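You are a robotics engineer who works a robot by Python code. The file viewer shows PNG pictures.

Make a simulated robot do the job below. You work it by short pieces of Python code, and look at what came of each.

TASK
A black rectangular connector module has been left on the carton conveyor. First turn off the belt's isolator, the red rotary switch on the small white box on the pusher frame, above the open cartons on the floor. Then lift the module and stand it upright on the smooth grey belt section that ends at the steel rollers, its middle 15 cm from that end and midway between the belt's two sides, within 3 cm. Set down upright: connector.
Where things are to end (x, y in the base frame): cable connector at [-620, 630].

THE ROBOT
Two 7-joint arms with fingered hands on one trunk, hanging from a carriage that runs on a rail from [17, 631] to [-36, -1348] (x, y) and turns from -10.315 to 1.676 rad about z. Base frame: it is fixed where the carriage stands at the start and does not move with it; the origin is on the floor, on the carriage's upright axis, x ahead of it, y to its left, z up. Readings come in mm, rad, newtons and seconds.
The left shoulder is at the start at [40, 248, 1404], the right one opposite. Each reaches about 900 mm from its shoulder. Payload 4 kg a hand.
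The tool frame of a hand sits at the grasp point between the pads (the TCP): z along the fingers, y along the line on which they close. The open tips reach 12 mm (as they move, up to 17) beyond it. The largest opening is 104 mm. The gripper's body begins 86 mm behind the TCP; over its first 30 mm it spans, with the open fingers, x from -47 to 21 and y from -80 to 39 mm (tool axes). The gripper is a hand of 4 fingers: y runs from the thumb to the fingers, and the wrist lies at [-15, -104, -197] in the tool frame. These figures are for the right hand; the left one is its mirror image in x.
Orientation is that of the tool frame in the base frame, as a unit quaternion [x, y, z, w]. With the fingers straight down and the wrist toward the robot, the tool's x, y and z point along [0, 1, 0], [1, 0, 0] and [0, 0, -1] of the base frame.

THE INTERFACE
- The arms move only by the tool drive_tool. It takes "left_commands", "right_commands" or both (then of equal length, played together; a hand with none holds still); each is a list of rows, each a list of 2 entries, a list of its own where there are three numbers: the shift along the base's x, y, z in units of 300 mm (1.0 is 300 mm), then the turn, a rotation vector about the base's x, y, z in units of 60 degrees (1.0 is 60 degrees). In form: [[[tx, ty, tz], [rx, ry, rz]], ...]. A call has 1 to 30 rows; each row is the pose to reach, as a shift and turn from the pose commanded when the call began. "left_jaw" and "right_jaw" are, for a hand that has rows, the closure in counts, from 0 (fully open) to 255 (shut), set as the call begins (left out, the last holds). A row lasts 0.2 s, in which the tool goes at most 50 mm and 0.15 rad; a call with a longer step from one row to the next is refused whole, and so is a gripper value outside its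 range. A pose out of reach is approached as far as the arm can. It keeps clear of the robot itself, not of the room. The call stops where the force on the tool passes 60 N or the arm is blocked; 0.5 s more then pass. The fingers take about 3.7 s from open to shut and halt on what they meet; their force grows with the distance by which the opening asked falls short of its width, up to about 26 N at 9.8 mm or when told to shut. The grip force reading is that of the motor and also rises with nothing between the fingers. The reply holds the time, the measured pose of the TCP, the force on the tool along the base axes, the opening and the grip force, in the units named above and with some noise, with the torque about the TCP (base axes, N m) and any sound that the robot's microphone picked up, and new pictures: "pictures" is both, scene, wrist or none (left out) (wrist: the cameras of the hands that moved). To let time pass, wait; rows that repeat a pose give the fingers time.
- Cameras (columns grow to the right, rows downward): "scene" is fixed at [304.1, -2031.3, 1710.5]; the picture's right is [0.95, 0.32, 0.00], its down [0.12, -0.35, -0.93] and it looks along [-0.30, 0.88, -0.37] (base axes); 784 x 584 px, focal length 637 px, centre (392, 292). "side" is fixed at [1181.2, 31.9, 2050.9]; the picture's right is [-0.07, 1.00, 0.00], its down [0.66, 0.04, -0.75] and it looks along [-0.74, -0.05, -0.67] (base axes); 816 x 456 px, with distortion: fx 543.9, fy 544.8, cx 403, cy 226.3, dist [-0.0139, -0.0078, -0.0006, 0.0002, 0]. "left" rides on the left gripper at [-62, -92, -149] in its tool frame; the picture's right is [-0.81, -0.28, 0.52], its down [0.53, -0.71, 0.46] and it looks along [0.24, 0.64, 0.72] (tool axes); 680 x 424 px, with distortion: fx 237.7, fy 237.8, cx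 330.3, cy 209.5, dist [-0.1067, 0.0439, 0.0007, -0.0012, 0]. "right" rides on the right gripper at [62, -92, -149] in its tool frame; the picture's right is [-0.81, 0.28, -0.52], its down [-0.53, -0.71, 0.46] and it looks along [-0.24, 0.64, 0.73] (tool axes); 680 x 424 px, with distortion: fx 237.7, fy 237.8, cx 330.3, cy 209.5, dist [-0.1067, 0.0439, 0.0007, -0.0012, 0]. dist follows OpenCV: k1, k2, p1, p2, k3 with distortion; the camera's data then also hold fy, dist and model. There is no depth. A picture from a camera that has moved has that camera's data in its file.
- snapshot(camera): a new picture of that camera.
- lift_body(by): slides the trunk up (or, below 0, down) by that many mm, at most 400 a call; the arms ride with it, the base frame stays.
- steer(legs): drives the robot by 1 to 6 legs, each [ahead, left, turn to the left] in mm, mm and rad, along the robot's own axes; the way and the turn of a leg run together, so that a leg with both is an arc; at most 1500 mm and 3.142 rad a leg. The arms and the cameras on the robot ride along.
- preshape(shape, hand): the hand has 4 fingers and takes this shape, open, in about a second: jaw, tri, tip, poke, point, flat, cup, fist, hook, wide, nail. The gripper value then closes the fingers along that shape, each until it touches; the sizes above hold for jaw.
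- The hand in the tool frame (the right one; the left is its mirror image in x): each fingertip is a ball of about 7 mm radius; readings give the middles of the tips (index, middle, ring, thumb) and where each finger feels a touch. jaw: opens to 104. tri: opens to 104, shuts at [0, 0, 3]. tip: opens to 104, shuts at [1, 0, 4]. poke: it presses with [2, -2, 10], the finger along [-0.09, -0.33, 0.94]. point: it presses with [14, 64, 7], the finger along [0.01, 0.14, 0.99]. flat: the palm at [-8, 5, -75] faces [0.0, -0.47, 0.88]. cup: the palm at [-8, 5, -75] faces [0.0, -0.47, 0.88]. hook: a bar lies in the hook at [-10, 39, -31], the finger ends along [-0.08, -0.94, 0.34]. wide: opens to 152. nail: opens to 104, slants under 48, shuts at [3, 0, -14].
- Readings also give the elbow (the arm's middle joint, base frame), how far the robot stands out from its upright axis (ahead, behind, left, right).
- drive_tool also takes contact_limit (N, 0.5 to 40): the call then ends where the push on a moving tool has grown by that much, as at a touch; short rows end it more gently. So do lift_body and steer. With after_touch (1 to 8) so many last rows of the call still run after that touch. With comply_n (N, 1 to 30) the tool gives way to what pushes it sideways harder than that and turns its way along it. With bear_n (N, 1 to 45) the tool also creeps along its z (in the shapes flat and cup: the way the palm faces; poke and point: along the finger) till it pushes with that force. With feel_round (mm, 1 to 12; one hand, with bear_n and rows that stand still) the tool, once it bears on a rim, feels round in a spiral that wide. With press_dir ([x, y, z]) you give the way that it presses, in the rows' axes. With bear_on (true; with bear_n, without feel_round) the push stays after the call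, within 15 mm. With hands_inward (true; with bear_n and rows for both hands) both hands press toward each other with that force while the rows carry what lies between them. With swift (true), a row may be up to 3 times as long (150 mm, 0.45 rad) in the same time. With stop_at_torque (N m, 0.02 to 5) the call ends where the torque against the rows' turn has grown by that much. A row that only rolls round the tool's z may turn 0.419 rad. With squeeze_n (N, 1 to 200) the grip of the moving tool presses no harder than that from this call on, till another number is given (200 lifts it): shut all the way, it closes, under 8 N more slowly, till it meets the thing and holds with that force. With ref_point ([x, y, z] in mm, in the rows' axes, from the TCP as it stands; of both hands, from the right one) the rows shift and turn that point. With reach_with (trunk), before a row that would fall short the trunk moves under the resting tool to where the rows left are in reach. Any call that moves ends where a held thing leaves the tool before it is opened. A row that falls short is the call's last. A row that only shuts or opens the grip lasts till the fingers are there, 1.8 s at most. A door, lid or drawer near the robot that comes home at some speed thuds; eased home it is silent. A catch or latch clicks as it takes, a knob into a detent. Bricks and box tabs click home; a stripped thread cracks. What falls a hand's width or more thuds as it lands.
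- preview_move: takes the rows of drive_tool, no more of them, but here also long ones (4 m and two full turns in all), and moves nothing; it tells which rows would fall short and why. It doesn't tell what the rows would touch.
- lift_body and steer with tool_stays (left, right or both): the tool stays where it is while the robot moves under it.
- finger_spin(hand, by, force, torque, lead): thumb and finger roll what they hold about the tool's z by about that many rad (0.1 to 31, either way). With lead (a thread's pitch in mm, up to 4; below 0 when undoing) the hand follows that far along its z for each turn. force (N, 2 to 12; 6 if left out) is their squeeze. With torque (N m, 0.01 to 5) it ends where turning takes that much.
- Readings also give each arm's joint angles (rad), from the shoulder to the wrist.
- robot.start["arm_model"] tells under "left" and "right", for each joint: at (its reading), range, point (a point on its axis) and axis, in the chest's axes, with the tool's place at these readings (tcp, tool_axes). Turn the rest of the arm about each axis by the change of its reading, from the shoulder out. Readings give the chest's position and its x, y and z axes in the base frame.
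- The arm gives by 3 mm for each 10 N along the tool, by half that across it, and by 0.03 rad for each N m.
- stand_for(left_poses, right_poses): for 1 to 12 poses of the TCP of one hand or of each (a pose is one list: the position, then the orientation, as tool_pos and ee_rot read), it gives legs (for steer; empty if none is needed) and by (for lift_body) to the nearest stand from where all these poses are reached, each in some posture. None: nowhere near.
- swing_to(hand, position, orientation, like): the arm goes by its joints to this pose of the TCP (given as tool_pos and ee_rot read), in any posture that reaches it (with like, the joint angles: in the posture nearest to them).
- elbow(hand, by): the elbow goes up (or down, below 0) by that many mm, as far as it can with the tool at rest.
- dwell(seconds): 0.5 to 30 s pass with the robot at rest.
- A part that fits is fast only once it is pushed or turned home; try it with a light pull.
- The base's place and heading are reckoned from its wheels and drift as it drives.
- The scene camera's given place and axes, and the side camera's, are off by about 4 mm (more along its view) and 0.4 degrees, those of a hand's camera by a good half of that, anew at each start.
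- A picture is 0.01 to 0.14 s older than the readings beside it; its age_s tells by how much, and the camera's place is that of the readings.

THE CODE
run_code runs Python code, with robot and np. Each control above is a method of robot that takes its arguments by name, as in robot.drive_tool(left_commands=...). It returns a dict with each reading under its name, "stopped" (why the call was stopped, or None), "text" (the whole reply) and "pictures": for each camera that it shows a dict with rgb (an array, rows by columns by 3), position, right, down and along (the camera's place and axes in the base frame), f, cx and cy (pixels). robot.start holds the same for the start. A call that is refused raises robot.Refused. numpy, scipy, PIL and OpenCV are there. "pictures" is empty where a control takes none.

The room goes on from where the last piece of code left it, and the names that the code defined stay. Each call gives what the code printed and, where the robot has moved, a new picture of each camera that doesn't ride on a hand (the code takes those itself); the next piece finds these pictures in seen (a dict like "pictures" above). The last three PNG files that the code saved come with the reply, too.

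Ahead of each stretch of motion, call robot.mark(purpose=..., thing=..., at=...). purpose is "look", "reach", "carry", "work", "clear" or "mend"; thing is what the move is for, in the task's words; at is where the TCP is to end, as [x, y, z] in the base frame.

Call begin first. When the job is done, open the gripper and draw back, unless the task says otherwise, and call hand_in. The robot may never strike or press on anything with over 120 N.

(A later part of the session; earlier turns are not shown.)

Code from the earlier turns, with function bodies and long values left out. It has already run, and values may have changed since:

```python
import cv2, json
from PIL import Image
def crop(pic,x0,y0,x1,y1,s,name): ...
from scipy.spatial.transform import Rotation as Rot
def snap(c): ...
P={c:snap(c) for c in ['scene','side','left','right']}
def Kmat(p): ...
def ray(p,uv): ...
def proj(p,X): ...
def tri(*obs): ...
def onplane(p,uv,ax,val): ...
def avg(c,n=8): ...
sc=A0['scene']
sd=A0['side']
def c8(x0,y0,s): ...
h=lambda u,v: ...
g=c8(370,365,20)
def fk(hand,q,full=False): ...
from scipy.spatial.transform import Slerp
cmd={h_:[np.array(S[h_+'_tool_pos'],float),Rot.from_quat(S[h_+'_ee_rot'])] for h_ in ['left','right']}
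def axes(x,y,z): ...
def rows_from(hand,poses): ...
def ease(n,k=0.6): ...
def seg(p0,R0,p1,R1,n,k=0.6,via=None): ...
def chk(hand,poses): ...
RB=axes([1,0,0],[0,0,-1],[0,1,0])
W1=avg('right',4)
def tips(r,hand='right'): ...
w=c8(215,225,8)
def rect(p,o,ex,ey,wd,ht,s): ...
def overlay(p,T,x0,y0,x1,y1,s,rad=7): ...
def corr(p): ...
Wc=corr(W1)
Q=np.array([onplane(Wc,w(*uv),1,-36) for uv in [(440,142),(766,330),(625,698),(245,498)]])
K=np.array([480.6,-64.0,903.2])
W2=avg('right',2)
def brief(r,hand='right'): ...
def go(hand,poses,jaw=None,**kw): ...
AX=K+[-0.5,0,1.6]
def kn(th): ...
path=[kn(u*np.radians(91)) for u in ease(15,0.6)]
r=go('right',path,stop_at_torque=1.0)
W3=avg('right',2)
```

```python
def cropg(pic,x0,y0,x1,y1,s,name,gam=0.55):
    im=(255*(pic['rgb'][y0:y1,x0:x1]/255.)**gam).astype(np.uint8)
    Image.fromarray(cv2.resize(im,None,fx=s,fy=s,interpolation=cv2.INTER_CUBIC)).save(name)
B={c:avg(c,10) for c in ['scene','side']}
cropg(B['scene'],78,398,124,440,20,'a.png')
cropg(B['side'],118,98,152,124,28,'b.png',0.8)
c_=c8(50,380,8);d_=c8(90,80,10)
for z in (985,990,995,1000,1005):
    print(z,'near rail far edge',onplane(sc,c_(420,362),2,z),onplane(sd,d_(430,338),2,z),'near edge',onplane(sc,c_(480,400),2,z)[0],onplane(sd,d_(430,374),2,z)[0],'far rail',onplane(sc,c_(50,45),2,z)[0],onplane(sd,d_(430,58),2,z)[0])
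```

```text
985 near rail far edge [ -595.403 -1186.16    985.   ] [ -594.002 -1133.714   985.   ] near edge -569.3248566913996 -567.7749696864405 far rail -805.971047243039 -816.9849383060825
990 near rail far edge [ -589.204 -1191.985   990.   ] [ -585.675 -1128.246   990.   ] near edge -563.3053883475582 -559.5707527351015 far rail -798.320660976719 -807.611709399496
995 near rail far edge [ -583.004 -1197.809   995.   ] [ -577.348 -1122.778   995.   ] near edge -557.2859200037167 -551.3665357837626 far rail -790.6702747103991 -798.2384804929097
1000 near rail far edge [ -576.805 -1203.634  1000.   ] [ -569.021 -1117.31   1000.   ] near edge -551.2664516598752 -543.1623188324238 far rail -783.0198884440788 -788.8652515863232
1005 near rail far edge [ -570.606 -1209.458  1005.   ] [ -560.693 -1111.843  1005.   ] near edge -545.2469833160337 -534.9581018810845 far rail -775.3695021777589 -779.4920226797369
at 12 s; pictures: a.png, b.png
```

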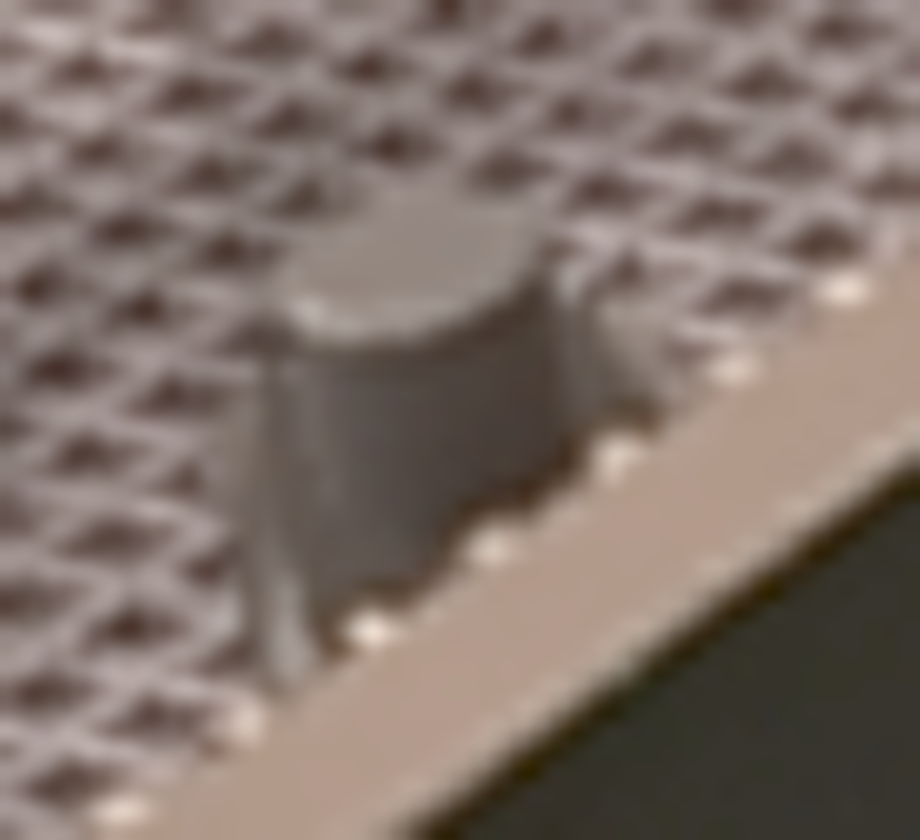

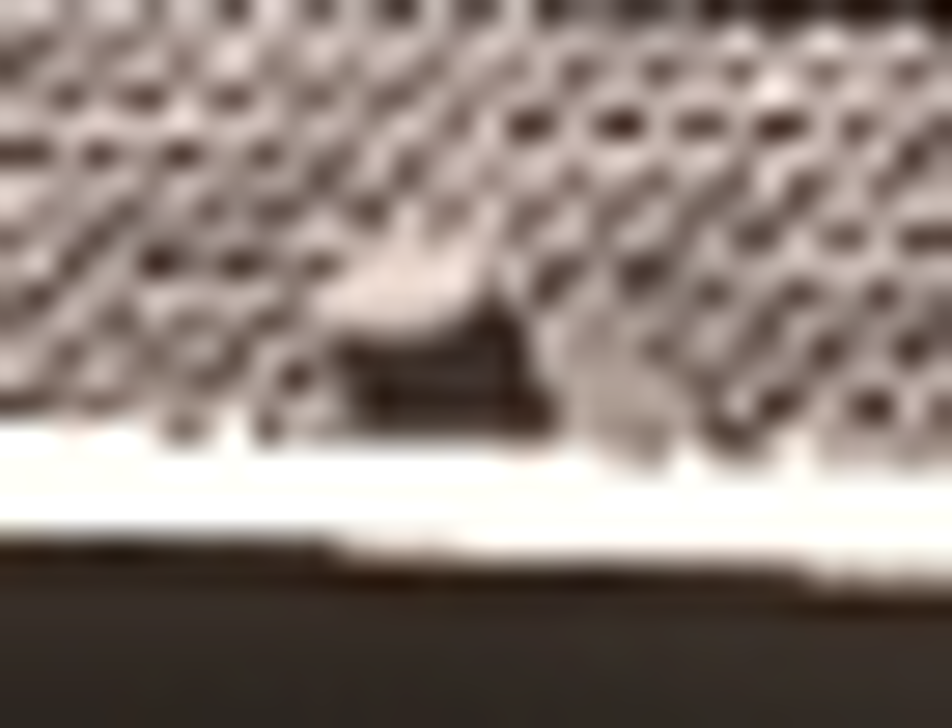

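```python
print('yellow post',onplane(P['left'],h(1210,65),2,0),'grey post',onplane(P['left'],h(815,60),2,0))
RD=axes([0,1,0],[1,0,0],[0,0,-1])
p0,R0=cmd['right']
pT=np.array([595,-175,1135.])
def bez(ps,u):
    ps=[np.array(p,float) for p in ps]
    while len(ps)>1: ps=[(1-u)*ps[i]+u*ps[i+1] for i in range(len(ps)-1)]
    return ps[0]
n=18;s=ease(n,0.7);sl=Slerp([0,1],Rot.concatenate([R0,RD]))
sr=np.r_[np.zeros(3),ease(15,0.6)]
path=[(bez([p0,p0+[0,-110,0],[540,-175,1010],pT],u),sl(min(v,1))) for u,v in zip(s,sr)]
print(chk('right',path),[p[0].round() for p in path[:5]])
pv=robot.preview_move(right_commands=rows_from('right',path));print(pv['text'])
if 'every row is in reach' in pv['text']:
    robot.mark(purpose='clear',thing="the belt's isolator, the red rotary switch",at=pT.tolist())
    r=go('right',[(p0,R0)],jaw=190)
    if r['right_gripper_width']>18:
        r=go('right',path,jaw=120)
crop(avg('scene',4),630,295,670,325,24,'a.png')
```

```text
yellow post [ 1400.006 -1170.514     0.   ] grey post [2975.863 -799.462    0.   ]
(np.float64(24.517695678741706), 0.13600264842285667) [array([482., -71., 905.]), array([482., -82., 906.]), array([483., -94., 908.]), array([ 486., -108.,  913.]), array([ 489., -121.,  919.])]
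every row is in reach
right fingertips at the last pose, as now bent (base frame): [[603.0, -168.0, 1130.0], [603.0, -186.0, 1131.0], [593.0, -202.0, 1136.0], [582.0, -175.0, 1132.0]]
clock: 12.8
right_tool_pos: [482.0, -63.5, 905.2]
right_ee_rot: [0.495, 0.505, 0.505, -0.495]
right_contact_force: [-0.1, 0.5, -1.1]
right_mean force: [0.13, -0.87, -0.02]
right_ft_torque: [0.0, -0.01, 0.0]
right_gripper_width: 27.9
right_finger_force: 0.1
right_shape: jaw
right_fingertips: [[6.8, 21.1, 3.9], [-11.0, 21.2, 3.6], [-26.3, 20.7, -0.2], [0.1, -23.0, 3.0]]
right_joint angles: [0.031, 0.073, -0.082, 1.054, 2.035, -0.984, -0.623]
right_elbow: [81.3, -267.6, 1080.1]
right joints allow a turn about the tool's z of: [2.618, -0.524]
trunk travel left (down, up): [-526.0, 237.0]
robot x, y, heading: [-0.9, -2.4, 0.005]
stands out: [540.0, 124.0, 547.0, 323.0]
chest position: [1.2, 0.4, 1403.4]
chest axes: [[1.0, 0.0, 0.0], [0.0, 1.0, 0.0], [0.0, 0.0, 1.0]]
stopped: None
clock: 16.9
right_tool_pos: [593.7, -175.4, 1135.4]
right_ee_rot: [0.707, 0.707, -0.002, -0.002]
right_contact_force: [-0.1, -0.9, -0.2]
right_ft_torque: [0.0, -0.02, 0.02]
right_gripper_width: 53.2
right_finger_force: 0.0
right_shape: jaw
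right_fingertips: [[6.3, 35.2, 3.9], [-10.9, 34.1, 5.0], [-27.1, 35.0, 0.4], [-0.2, -34.8, 3.2]]
right_joint angles: [0.721, 0.579, -0.689, 1.838, 0.49, -1.515, 0.721]
right_elbow: [243.1, -409.1, 1204.8]
right joints allow a turn about the tool's z of: [0.873, -3.491]
trunk travel left (down, up): [-526.0, 237.0]
robot x, y, heading: [-0.9, -2.4, 0.005]
stands out: [662.0, 124.0, 546.0, 491.0]
chest position: [1.1, 0.3, 1403.3]
chest axes: [[1.0, 0.0, -0.0001], [0.0, 1.0, -0.0001], [0.0001, 0.0001, 1.0]]
stopped: None
at 17 s; pictures: scene, side, a.png
```

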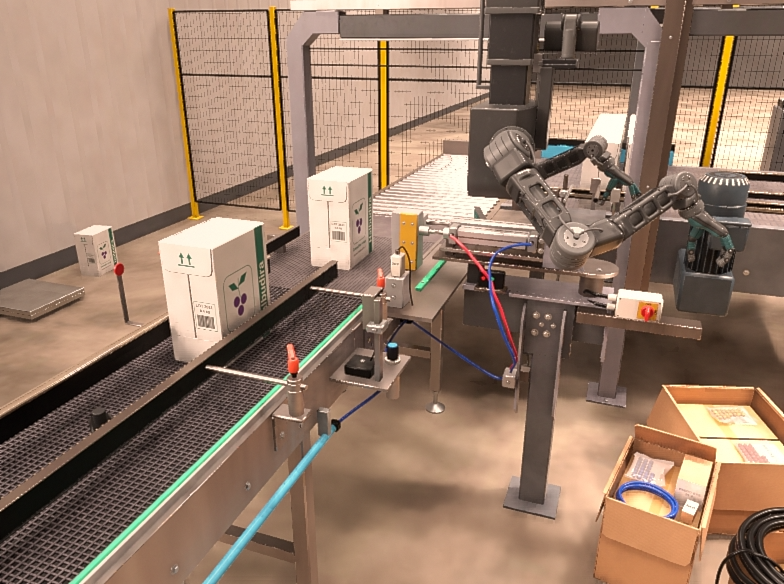

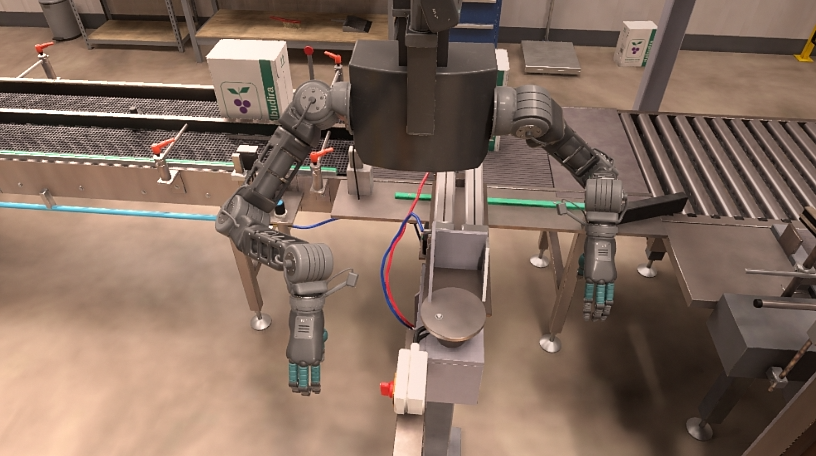

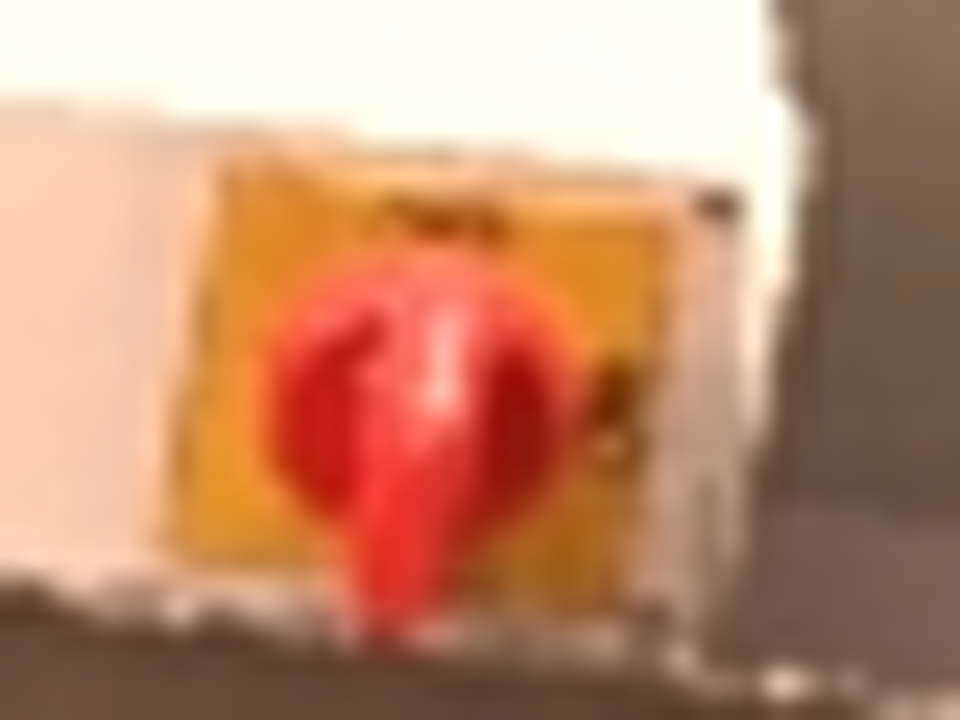

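```python
def xy_int(o1,o2):
    (a1,v1),(a2,v2)=ray(*o1),ray(*o2)
    t=np.linalg.solve(np.array([v1[:2],-v2[:2]]).T,(a2-a1)[:2]);return a1+t[0]*v1,a2+t[1]*v2
print(xy_int((sc,(648,160)),(sd,(770,420))),xy_int((sc,(668,160)),(sd,(812,430))))
print(xy_int((sc,(302,160)),(sd,(660,60))))
print(robot.stand_for(right_poses=[[-636,-1150,975]+list(axes([0,-1,0],[-1,0,0],[0,0,-1]).as_quat())])['text'])
print(robot.stand_for(right_poses=[[-620,630,975]+list(axes([0,-1,0],[-1,0,0],[0,0,-1]).as_quat())])['text'])
```

```text
(array([ 465.173,  872.   , 1223.619]), array([465.173, 872.   , 837.741])) (array([ 543.984,  885.469, 1225.854]), array([543.984, 885.469, 938.402]))
(array([-1236.804,  1043.76 ,  1096.303]), array([-1236.804,  1043.76 ,   973.283]))
legs: [[-18.3, -688.5, 0.0], [0.0, 0.0, -0.262]]
by: -100.0
legs: [[15.7, 591.6, 0.0], [0.0, 0.0, -0.524]]
by: -100.0
at 17 s; pictures: scene, side
```

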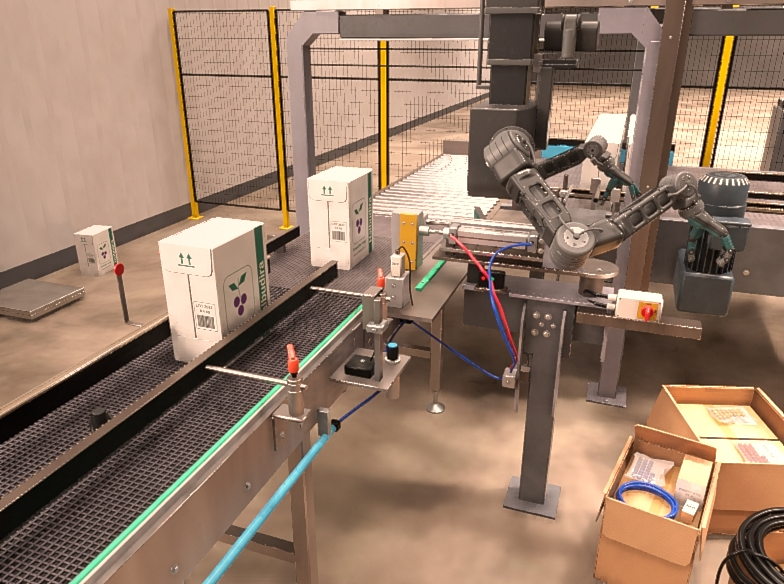

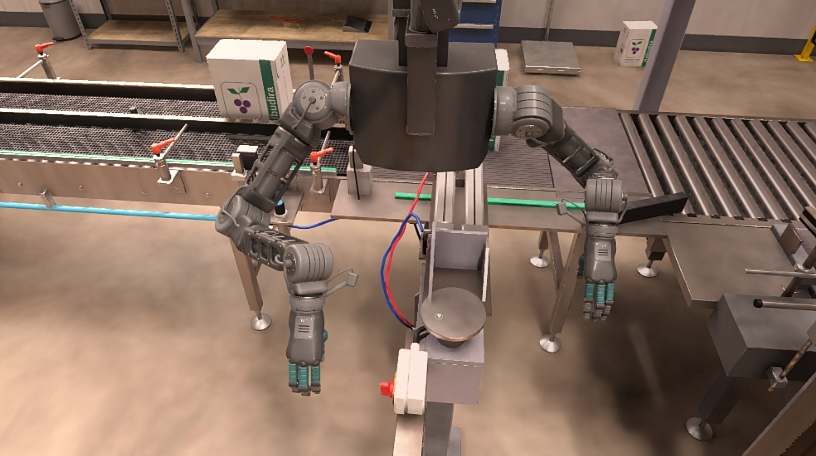

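```python
robot.mark(purpose='reach',thing='black rectangular connector module',at=[-636,-1150,975])
r=robot.lift_body(by=160);print(r['stopped'],r['right_tool_pos'],r['left_tool_pos'],r['chest position'])
if r['stopped'] is None:
    r=robot.steer(legs=[[360,-650,-np.pi/2]]);print(r['text'],r['stopped'])
```

```text
None [594.7, -174.2, 1293.2] [363.8, 377.6, 1298.7] [0.4, -1.0, 1563.0]
clock: 23.7
left_tool_pos: [361.2, -1011.1, 1297.5]
left_ee_rot: [1.0, 0.0, 0.001, 0.0]
left_contact_force: [0.1, 0.6, 0.2]
left_ft_torque: [-0.02, -0.02, 0.02]
left_gripper_width: 103.9
left_finger_force: 0.0
left_shape: jaw
left_fingertips: [[-5.9, 57.9, 3.1], [11.6, 59.3, 3.8], [27.8, 60.8, 0.0], [0.6, -59.1, 1.4]]
left_joint angles: [-0.483, 0.693, 0.548, 2.506, 0.787, -1.461, 0.281]
left_elbow: [449.3, -597.8, 1339.7]
right_tool_pos: [-192.4, -1240.9, 1294.6]
right_ee_rot: [1.0, 0.0, 0.001, -0.003]
right_contact_force: [1.0, 0.1, 0.5]
right_ft_torque: [0.0, -0.02, -0.01]
right_gripper_width: 53.2
right_finger_force: 0.1
right_shape: jaw
right_fingertips: [[6.3, 35.2, 3.9], [-10.9, 34.1, 5.0], [-27.1, 35.0, 0.4], [-0.2, -34.8, 3.2]]
right_joint angles: [0.728, 0.588, -0.702, 1.84, 0.499, -1.508, 0.731]
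right_elbow: [-427.5, -894.0, 1370.9]
trunk travel left (down, up): [-685.0, 78.0]
robot x, y, heading: [-13.6, -649.5, -1.572]
stands out: [662.0, 124.0, 546.0, 493.0]
chest position: [-18.5, -646.9, 1563.3]
chest axes: [[0.0008, -1.0, -0.0001], [1.0, 0.0008, -0.0002], [0.0002, -0.0001, 1.0]]
cut short: leg 1 None
at 24 s; pictures: scene, side
```

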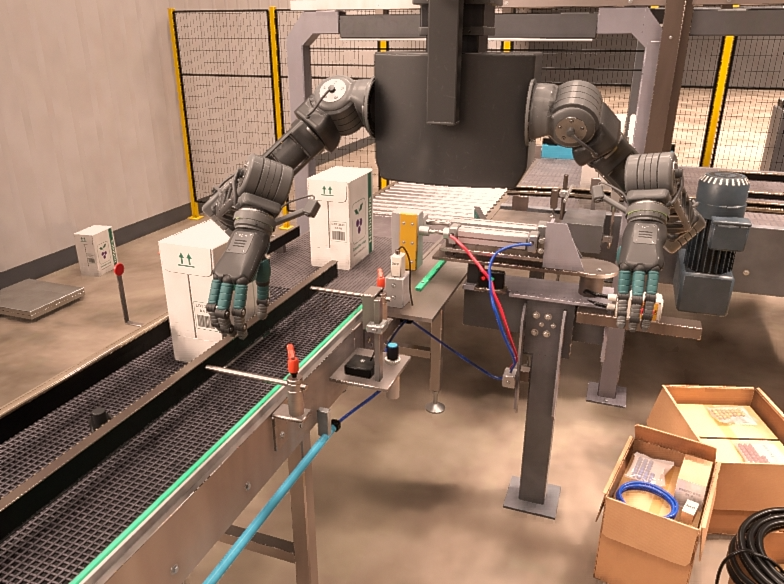

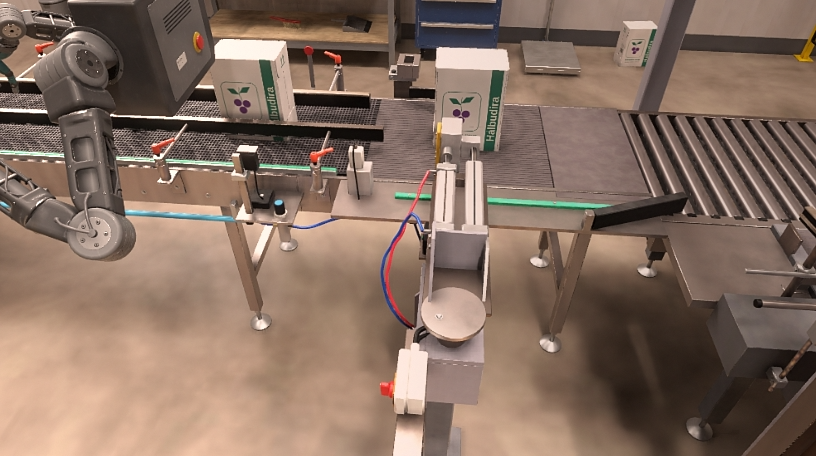

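```python
SD_clear=avg('side',4)
r=robot.steer(legs=[[635,355,-np.pi/2]]);print(r['text'],r['stopped'])
W4=avg('right',5);L4=avg('left',5)
crop(W4,0,0,680,424,2,'a.png');crop(L4,0,0,680,424,2,'b.png')
print(proj(W4,[[-636,-1150,988]]),proj(L4,[[-636,-1150,988]]))
```

```text
clock: 28.0
left_tool_pos: [-397.4, -1657.8, 1298.5]
left_ee_rot: [0.707, -0.707, 0.0, 0.0]
left_contact_force: [-0.6, 0.1, 0.1]
left_ft_torque: [-0.01, -0.01, -0.01]
left_gripper_width: 103.9
left_finger_force: 0.1
left_shape: jaw
left_fingertips: [[-5.9, 57.9, 3.1], [11.6, 59.3, 3.8], [27.8, 60.8, 0.0], [0.6, -59.1, 1.4]]
left_joint angles: [-0.483, 0.693, 0.548, 2.506, 0.787, -1.461, 0.281]
left_elbow: [14.5, -1747.5, 1337.3]
right_tool_pos: [-628.5, -1106.5, 1294.8]
right_ee_rot: [-0.707, 0.707, -0.002, 0.0]
right_contact_force: [0.2, -0.4, -0.3]
right_ft_torque: [-0.01, 0.0, -0.02]
right_gripper_width: 53.2
right_finger_force: 0.1
right_shape: jaw
right_fingertips: [[6.3, 35.2, 3.9], [-10.9, 34.1, 5.0], [-27.1, 35.0, 0.4], [-0.2, -34.8, 3.2]]
right_joint angles: [0.728, 0.588, -0.702, 1.84, 0.499, -1.508, 0.731]
right_elbow: [-277.0, -867.2, 1367.4]
trunk travel left (down, up): [-685.0, 78.0]
robot x, y, heading: [-34.7, -1277.8, -3.14]
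stands out: [662.0, 124.0, 546.0, 493.0]
chest position: [-34.3, -1281.5, 1564.7]
chest axes: [[-1.0, 0.0, -0.0001], [0.0, -1.0, 0.0], [-0.0001, 0.0, 1.0]]
cut short: leg 1 None
[[218.99  292.066]] [[590.696  74.343]]
at 28 s; pictures: scene, side, a.png, b.png
```

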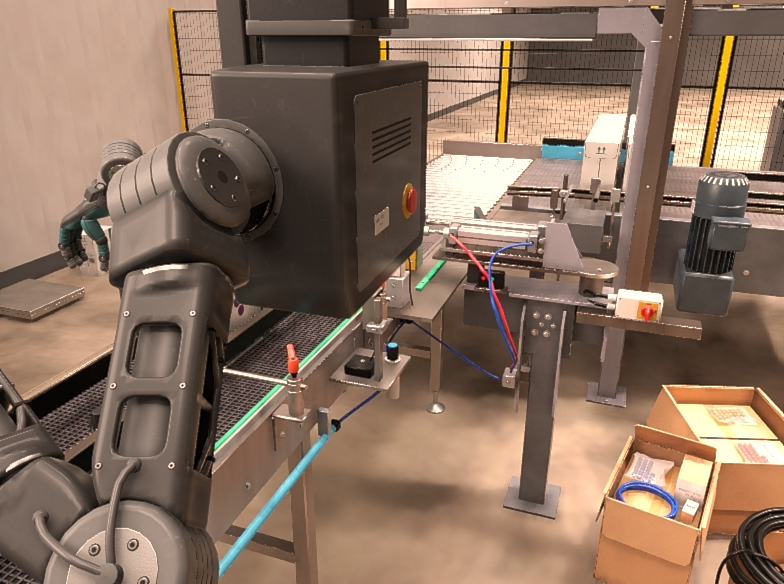

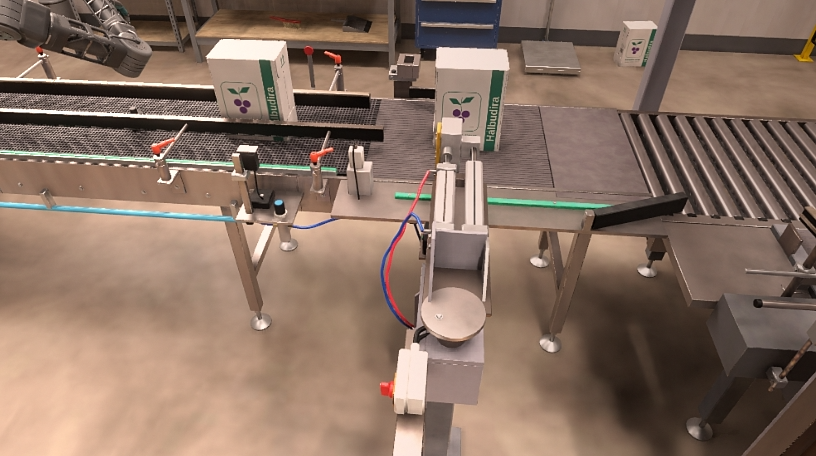

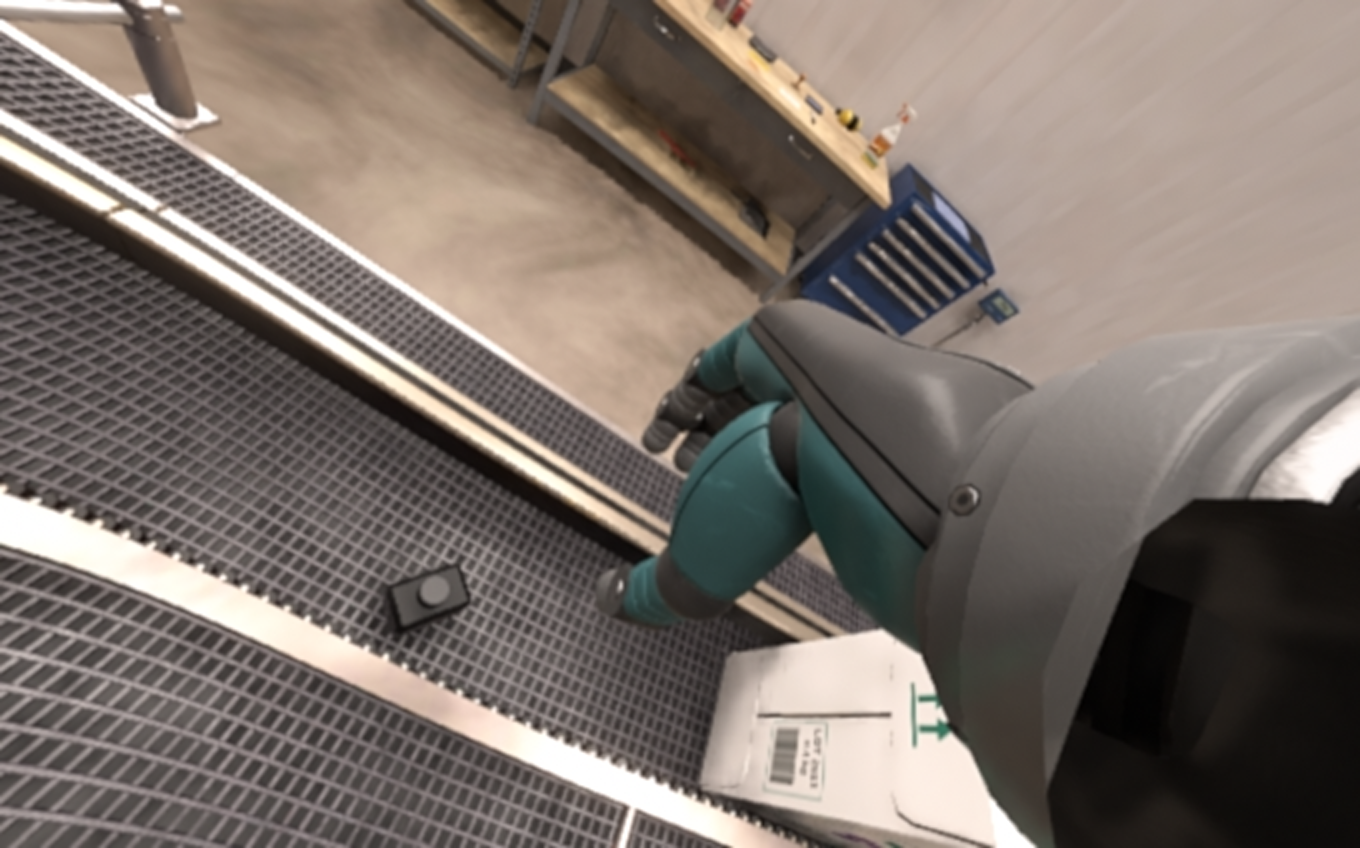

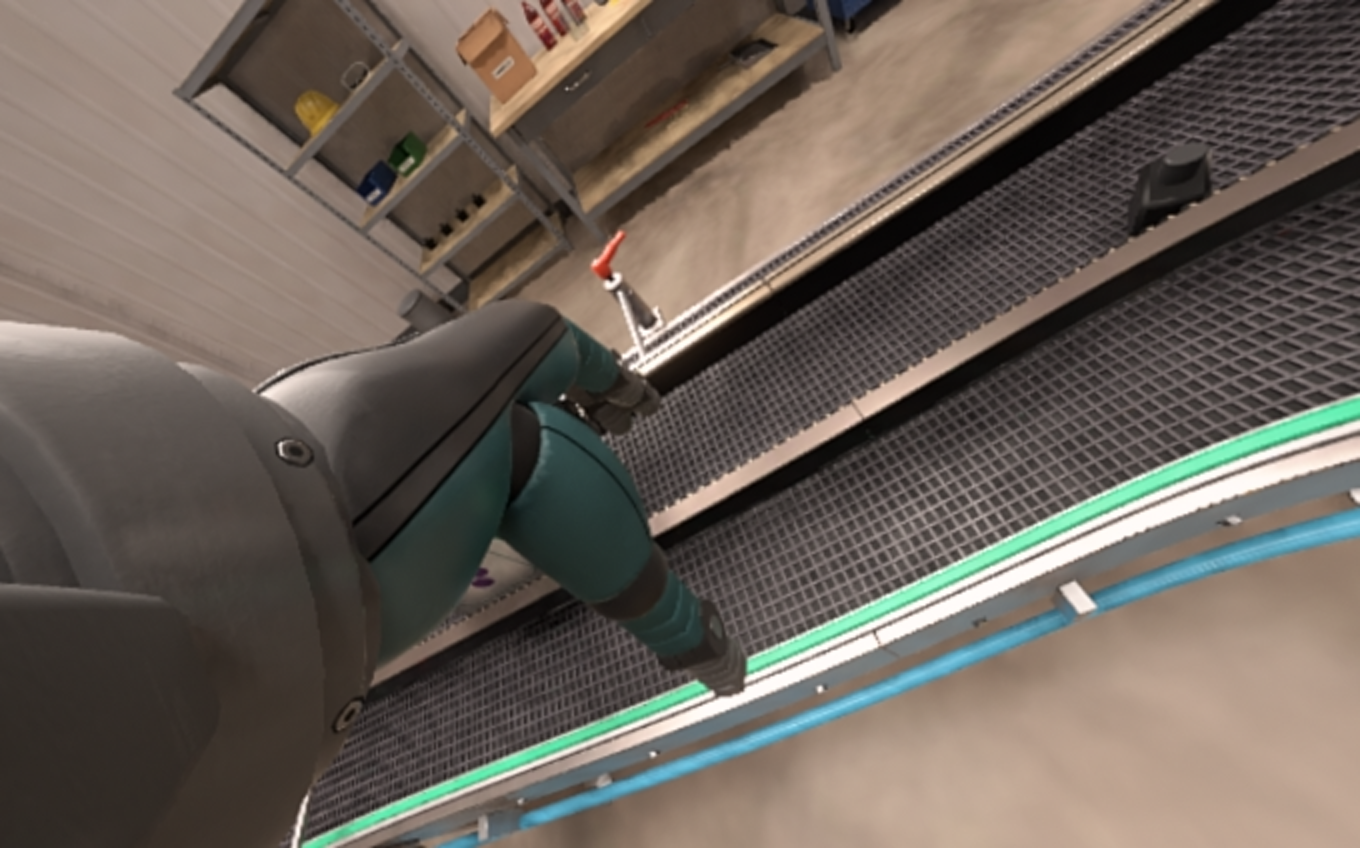

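```python
cropg(W4,185,272,245,325,16,'a.png',0.6)
cropg(L4,552,62,618,128,14,'b.png',0.6)
```

```text
at 28 s; pictures: a.png, b.png
```

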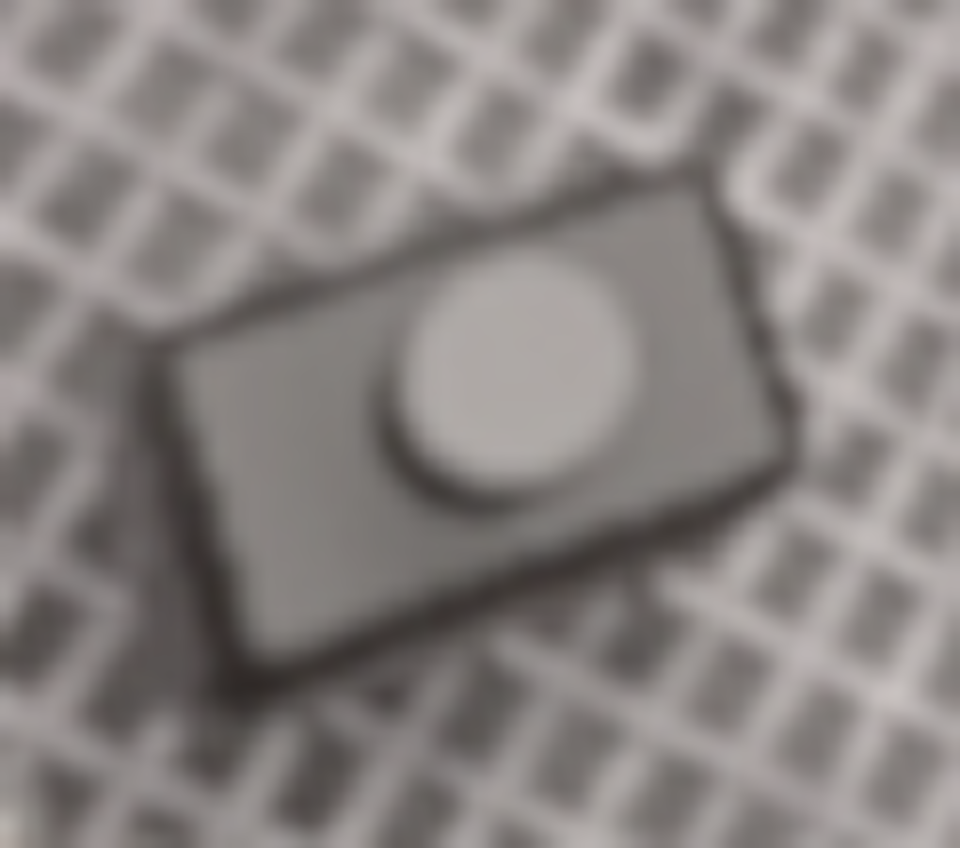

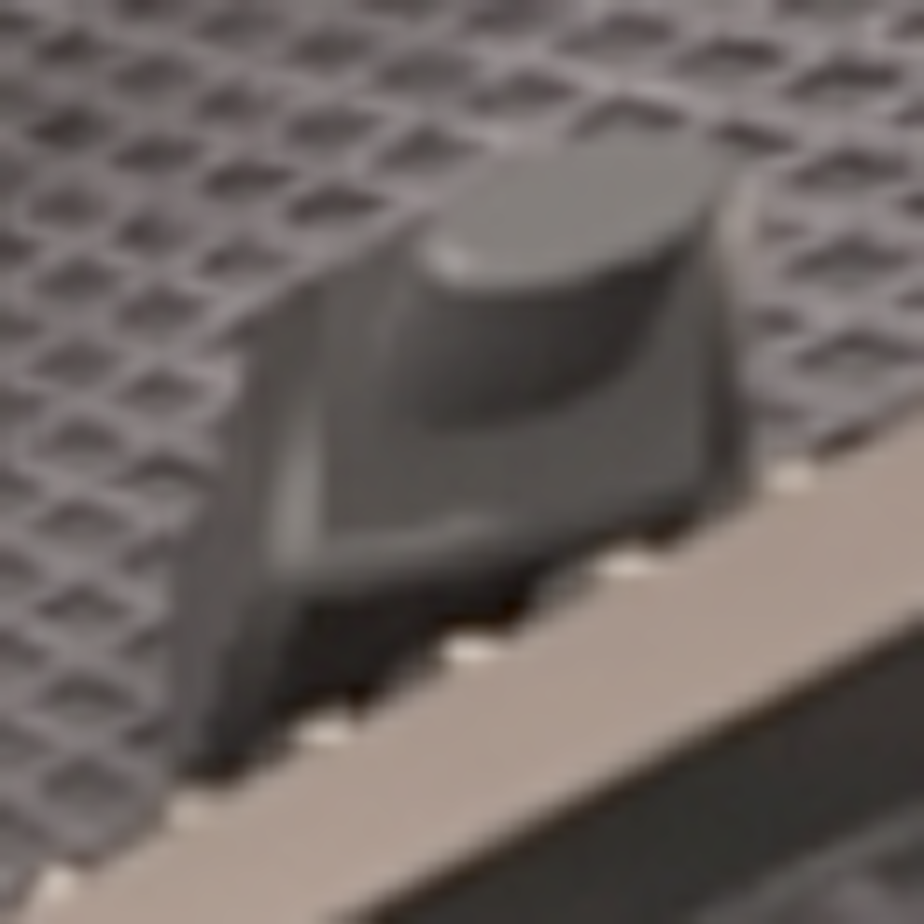

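```python
Wc=corr(W4);w=c8(185,272,16);l=c8(552,62,14)
print('gland',tri((Wc,w(520,372)),(L4,l(578,215))),tri((Wc,w(520,372)),(sd,c8(118,98,28)(405,285))),tri((Wc,w(520,372)),(sc,c8(78,398,20)(410,270))))
print('corner',tri((Wc,w(250,675)),(L4,l(290,570))),tri((Wc,w(165,348)),(L4,l(290,570))))
print('corner2',tri((Wc,w(250,675)),(L4,l(735,490))))
for z in (965,970):
    Q=np.array([onplane(Wc,w(*uv),2,z) for uv in [(152,338),(712,158),(805,470),(245,685)]])
    print(Q.round(1),Q.mean(0),[np.linalg.norm(Q[i]-Q[i-1]).round(1) for i in range(4)])
    d=(Q[1]-Q[0]+Q[2]-Q[3]);print(np.degrees(np.arctan2(d[1],d[0])))
for uv in [(300,620),(400,668),(500,715),(400,697)]: print('rail',onplane(Wc,h(*uv),2,987))
im=rect(Wc,[-636,-1150,968],[0,1,0],[1,0,0],200,200,4)
im=(255*(im/255.)**0.6).astype(np.uint8)
cv2.line(im,(400,0),(400,800),(0,255,255),1);cv2.line(im,(0,400),(800,400),(0,255,255),1)
Image.fromarray(im).save('a.png')
```

```text
gland (array([ -633.102, -1147.287,   981.369]), [0.17772116011013536, 0.1777211601101305]) (array([ -630.43 , -1149.125,   989.144]), [1.8620291230762567, 1.862029123075784]) (array([ -633.998, -1149.39 ,   987.492]), [2.6877625694720857, 2.687762569472363])
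corner (array([ -615.348, -1163.979,   942.918]), [17.82962467379154, 17.829624673791315]) (array([ -624.379, -1181.42 ,   954.132]), [0.13062146464900726, 0.13062146464910215])
corner2 (array([ -597.635, -1154.501,   956.895]), [0.735447333426256, 0.7354473334260765])
[[ -622.8 -1182.9   965. ]
 [ -667.6 -1140.2   965. ]
 [ -641.  -1113.    965. ]
 [ -596.2 -1154.9   965. ]] [ -631.899 -1147.75    965.   ] [np.float64(38.6), np.float64(61.8), np.float64(38.0), np.float64(61.4)]
136.6626137888796
[[ -621.9 -1182.7   970. ]
 [ -666.2 -1140.5   970. ]
 [ -639.9 -1113.6   970. ]
 [ -595.5 -1155.    970. ]] [ -630.889 -1147.926   970.   ] [np.float64(38.2), np.float64(61.2), np.float64(37.6), np.float64(60.7)]
136.66261378887955
rail [ -570.374 -1223.173   987.   ]
rail [ -568.57  -1140.257   987.   ]
rail [ -566.267 -1049.693   987.   ]
rail [ -550.854 -1129.073   987.   ]
at 28 s; pictures: a.png
```

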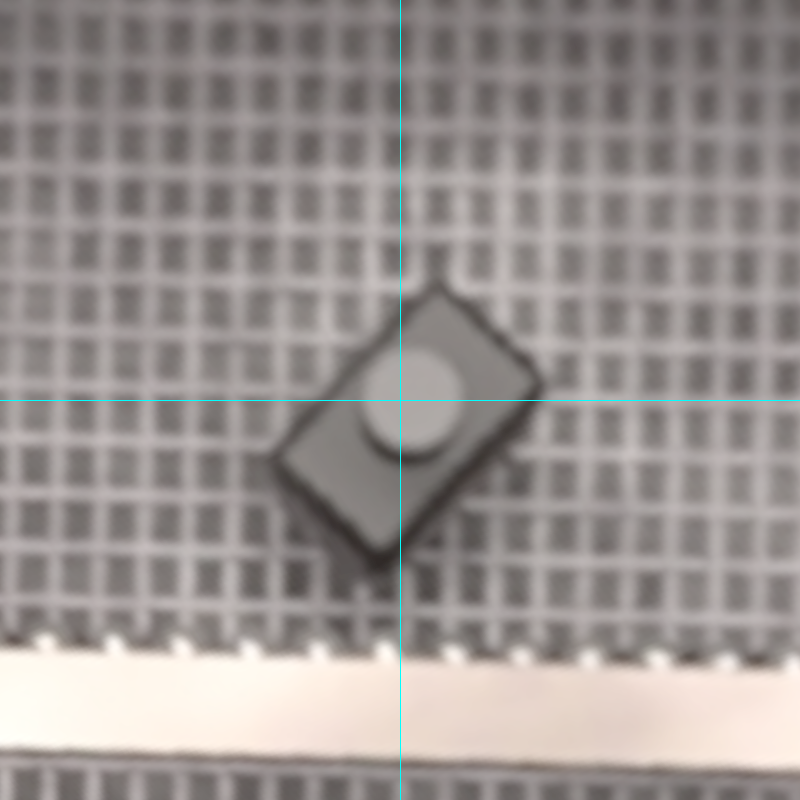

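```python
def sync(hand,n=6):
    rs=[robot.snapshot(camera=hand) for i in range(n)]
    off=np.array([62 if hand=='right' else -62,-92,-149.])
    if hand+'_tool_pos' in rs[0]:
        p=np.mean([q[hand+'_tool_pos'] for q in rs],0);R=Rot.from_quat([q[hand+'_ee_rot'] for q in rs]).mean()
        return p,R
    return None
print(sync('right'))
cmd['right']=[np.array([-628.7,-1106.5,1294.8]),axes([0,-1,0],[-1,0,0],[0,0,-1])]
RG=Rot.from_rotvec([0,0,np.radians(46.7)])*cmd['right'][1]
C=np.array([-633,-1148,943.]);G=C+4*RG.apply([1,0,0])
preG=G+[0,0,100]
path=seg(*cmd['right'],preG,RG,12,k=0.8,via=[G[0],G[1],1170])
print(chk('right',path))
pv=robot.preview_move(right_commands=rows_from('right',path+[(G+[0,0,50],RG),(G,RG)]));print(pv['text'])
if 'every row is in reach' in pv['text']:
    robot.mark(purpose='reach',thing='black rectangular connector module',at=G.tolist())
    r=go('right',path,jaw=108)
    W5=avg('right',5);L5=avg('left',5)
    cropg(W5,190,190,390,370,5,'a.png',0.6);cropg(L5,520,0,680,140,7,'b.png',0.6)
```

```text
None
(np.float64(29.66990389388835), 0.09433666211589743)
every row is in reach
right fingertips at the last pose, as now bent (base frame): [[-648.0, -1179.0, 939.0], [-661.0, -1167.0, 939.0], [-673.0, -1157.0, 943.0], [-605.0, -1124.0, 940.0]]
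clock: 30.8
right_tool_pos: [-629.7, -1149.4, 1042.3]
right_ee_rot: [0.93, -0.369, 0.001, 0.0]
right_contact_force: [-0.3, 0.9, -0.2]
right_ft_torque: [0.04, 0.0, 0.01]
right_gripper_width: 59.3
right_finger_force: 0.2
right_shape: jaw
right_fingertips: [[6.2, 36.8, 3.7], [-11.0, 36.8, 4.3], [-26.8, 36.9, 0.5], [0.2, -38.1, 2.5]]
right_joint angles: [0.63, 0.463, -0.918, 1.199, 1.021, -0.766, -0.403]
right_elbow: [-268.8, -909.5, 1333.5]
right joints allow a turn about the tool's z of: [2.443, -0.873]
trunk travel left (down, up): [-685.0, 78.0]
robot x, y, heading: [-32.0, -1277.4, 3.139]
stands out: [667.0, 124.0, 546.0, 454.0]
chest position: [-34.3, -1281.6, 1564.7]
chest axes: [[-1.0, 0.0002, -0.0001], [-0.0002, -1.0, 0.0], [-0.0001, 0.0, 1.0]]
stopped: None
at 31 s; pictures: scene, side, a.png, b.png
```

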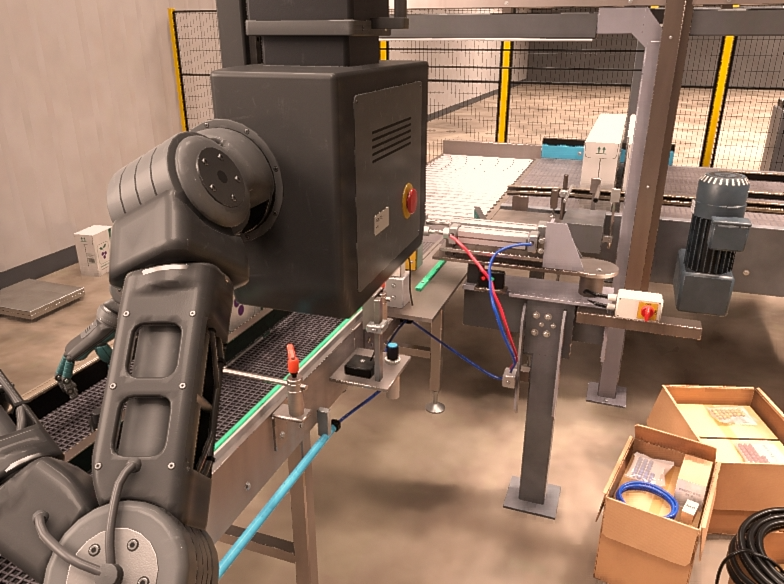

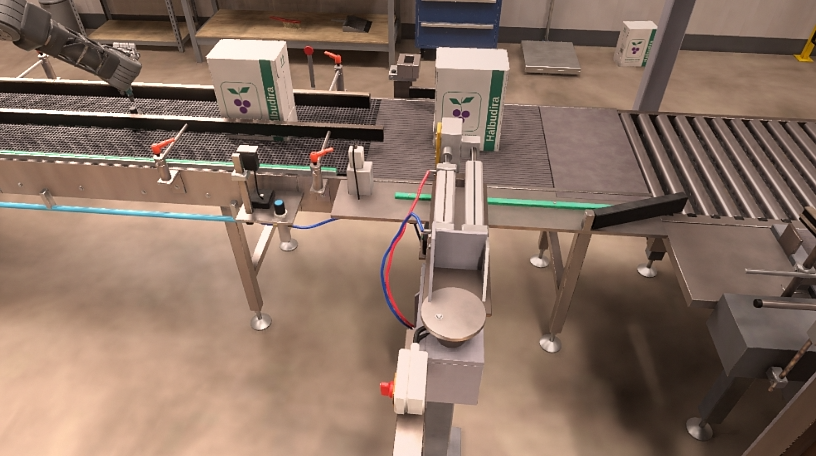

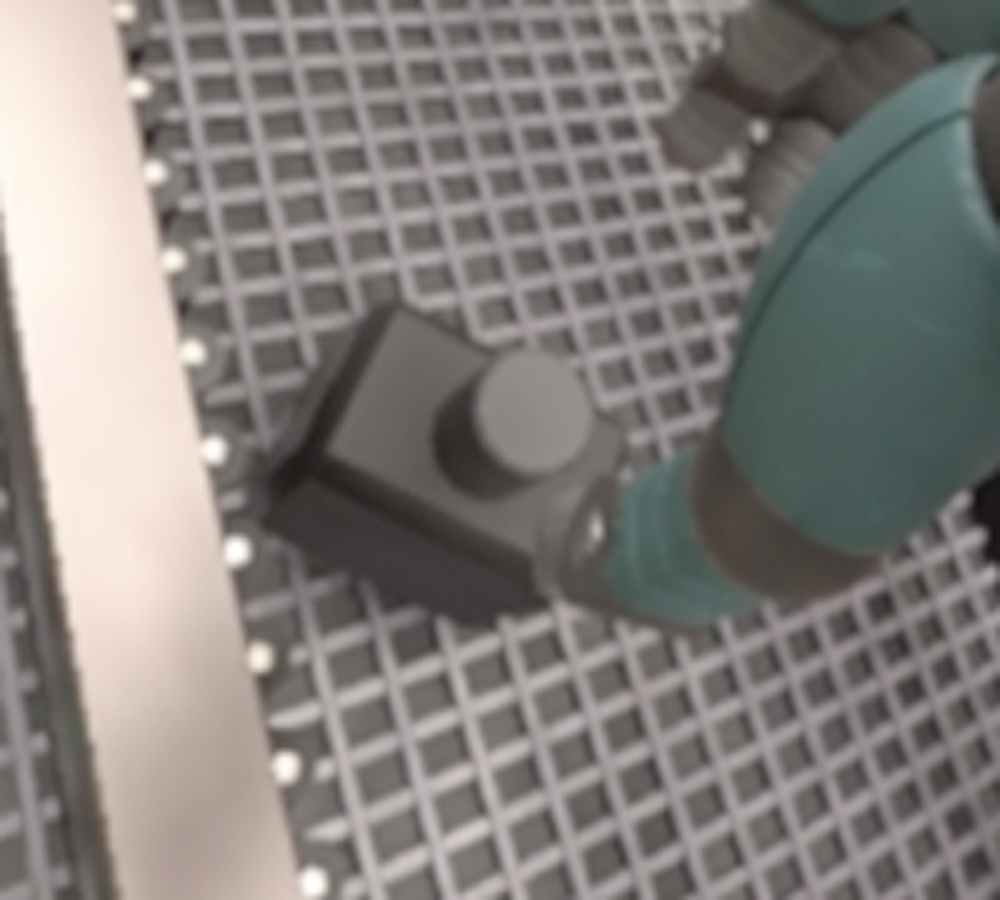

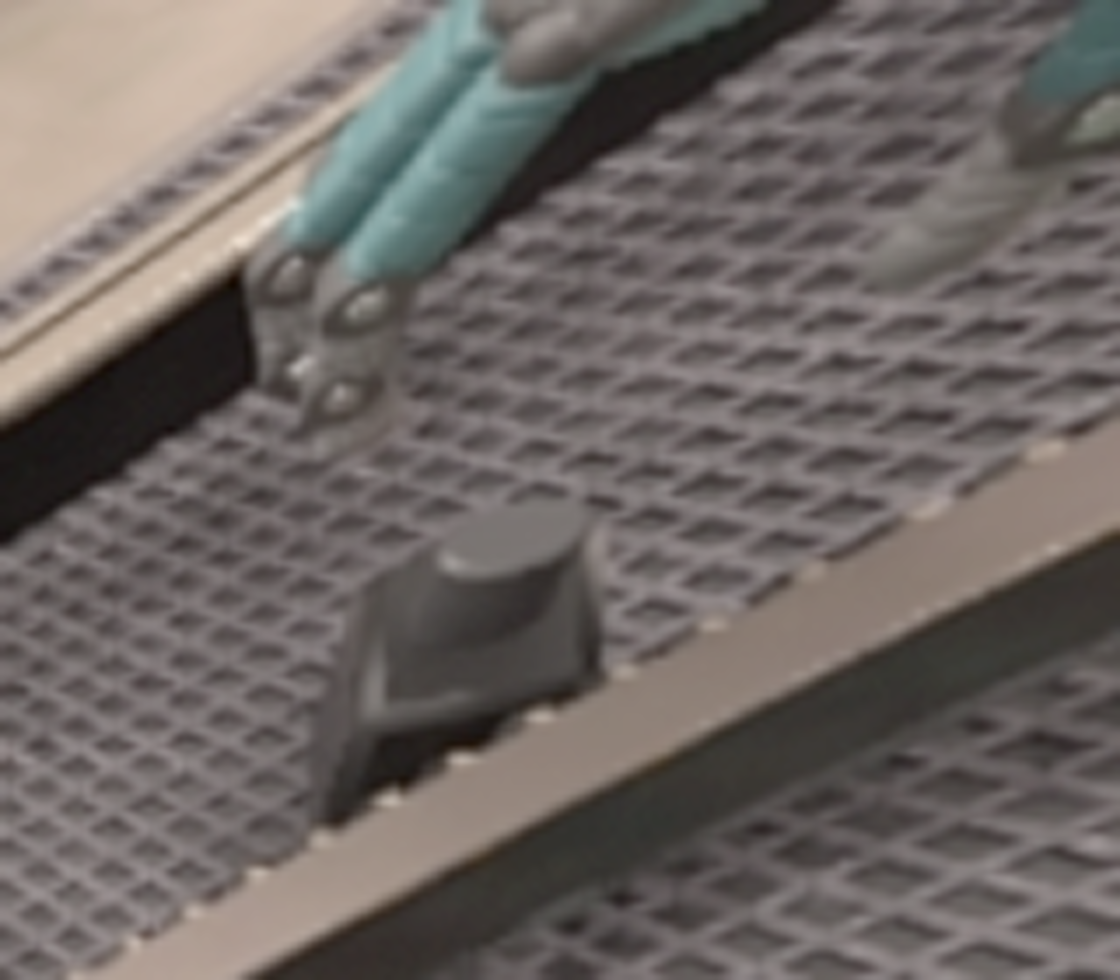

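```python
W5c=corr(W5);v=c8(190,190,5)
print('gland',tri((W5c,v(533,412)),(Wc,w(520,372))),tri((W5c,v(533,412)),(L4,l(578,215))))
print('c1',tri((W5c,v(392,300)),(Wc,w(155,340))),'c2',tri((W5c,v(318,462)),(Wc,w(250,675))))
print('bottom corner',onplane(W5c,v(255,520),2,900),onplane(W5c,v(475,628),2,900))
def boxov(p,c,R,L,Wd,z0,z1,x0,y0,x1,y1,s):
    im=cv2.resize((255*(p['rgb'][y0:y1,x0:x1]/255.)**0.6).astype(np.uint8),None,fx=s,fy=s,interpolation=cv2.INTER_CUBIC)
    for z in (z0,z1):
        Q=np.array([np.r_[c[:2],z]+R.apply([i*L/2,j*Wd/2,0]) for i,j in [(1,1),(1,-1),(-1,-1),(-1,1)]])
        cv2.polylines(im,[((proj(p,Q)+.5-[x0,y0])*s).astype(np.int32)],True,(255,255,0),1)
    return im
Image.fromarray(boxov(W5c,C,RG,63,39,900,960,190,190,390,370,5)).save('a.png')
for z in (990,1000): print([onplane(W5c,v(*uv),2,z).round(1) for uv in [(160,250),(222,550),(290,850)]],onplane(Wc,h(400,668),2,z))
```

```text
gland (array([ -629.893, -1149.573,   992.44 ]), [2.0447323818244643, 2.04473238182474]) (array([ -630.631, -1151.854,   986.518]), [1.1018439331723258, 1.1018439331722127])
c1 (array([ -621.499, -1183.721,   965.311]), [1.754460714223934, 1.754460714224257]) c2 (array([ -595.979, -1155.84 ,   969.759]), [0.976259610092359, 0.9762596100924652])
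bottom corner [ -599.611 -1157.326   900.   ] [ -643.128 -1116.785   900.   ]
[array([ -572.3, -1195.5,   990. ]), array([ -570.6, -1144.6,   990. ]), array([ -569.2, -1099.8,   990. ])] [ -568.35  -1140.417   990.   ]
[array([ -569.9, -1192.1,  1000. ]), array([ -568.3, -1143.6,  1000. ]), array([ -567. , -1101.1,  1000. ])] [ -567.615 -1140.949  1000.   ]
at 31 s; pictures: a.png
```

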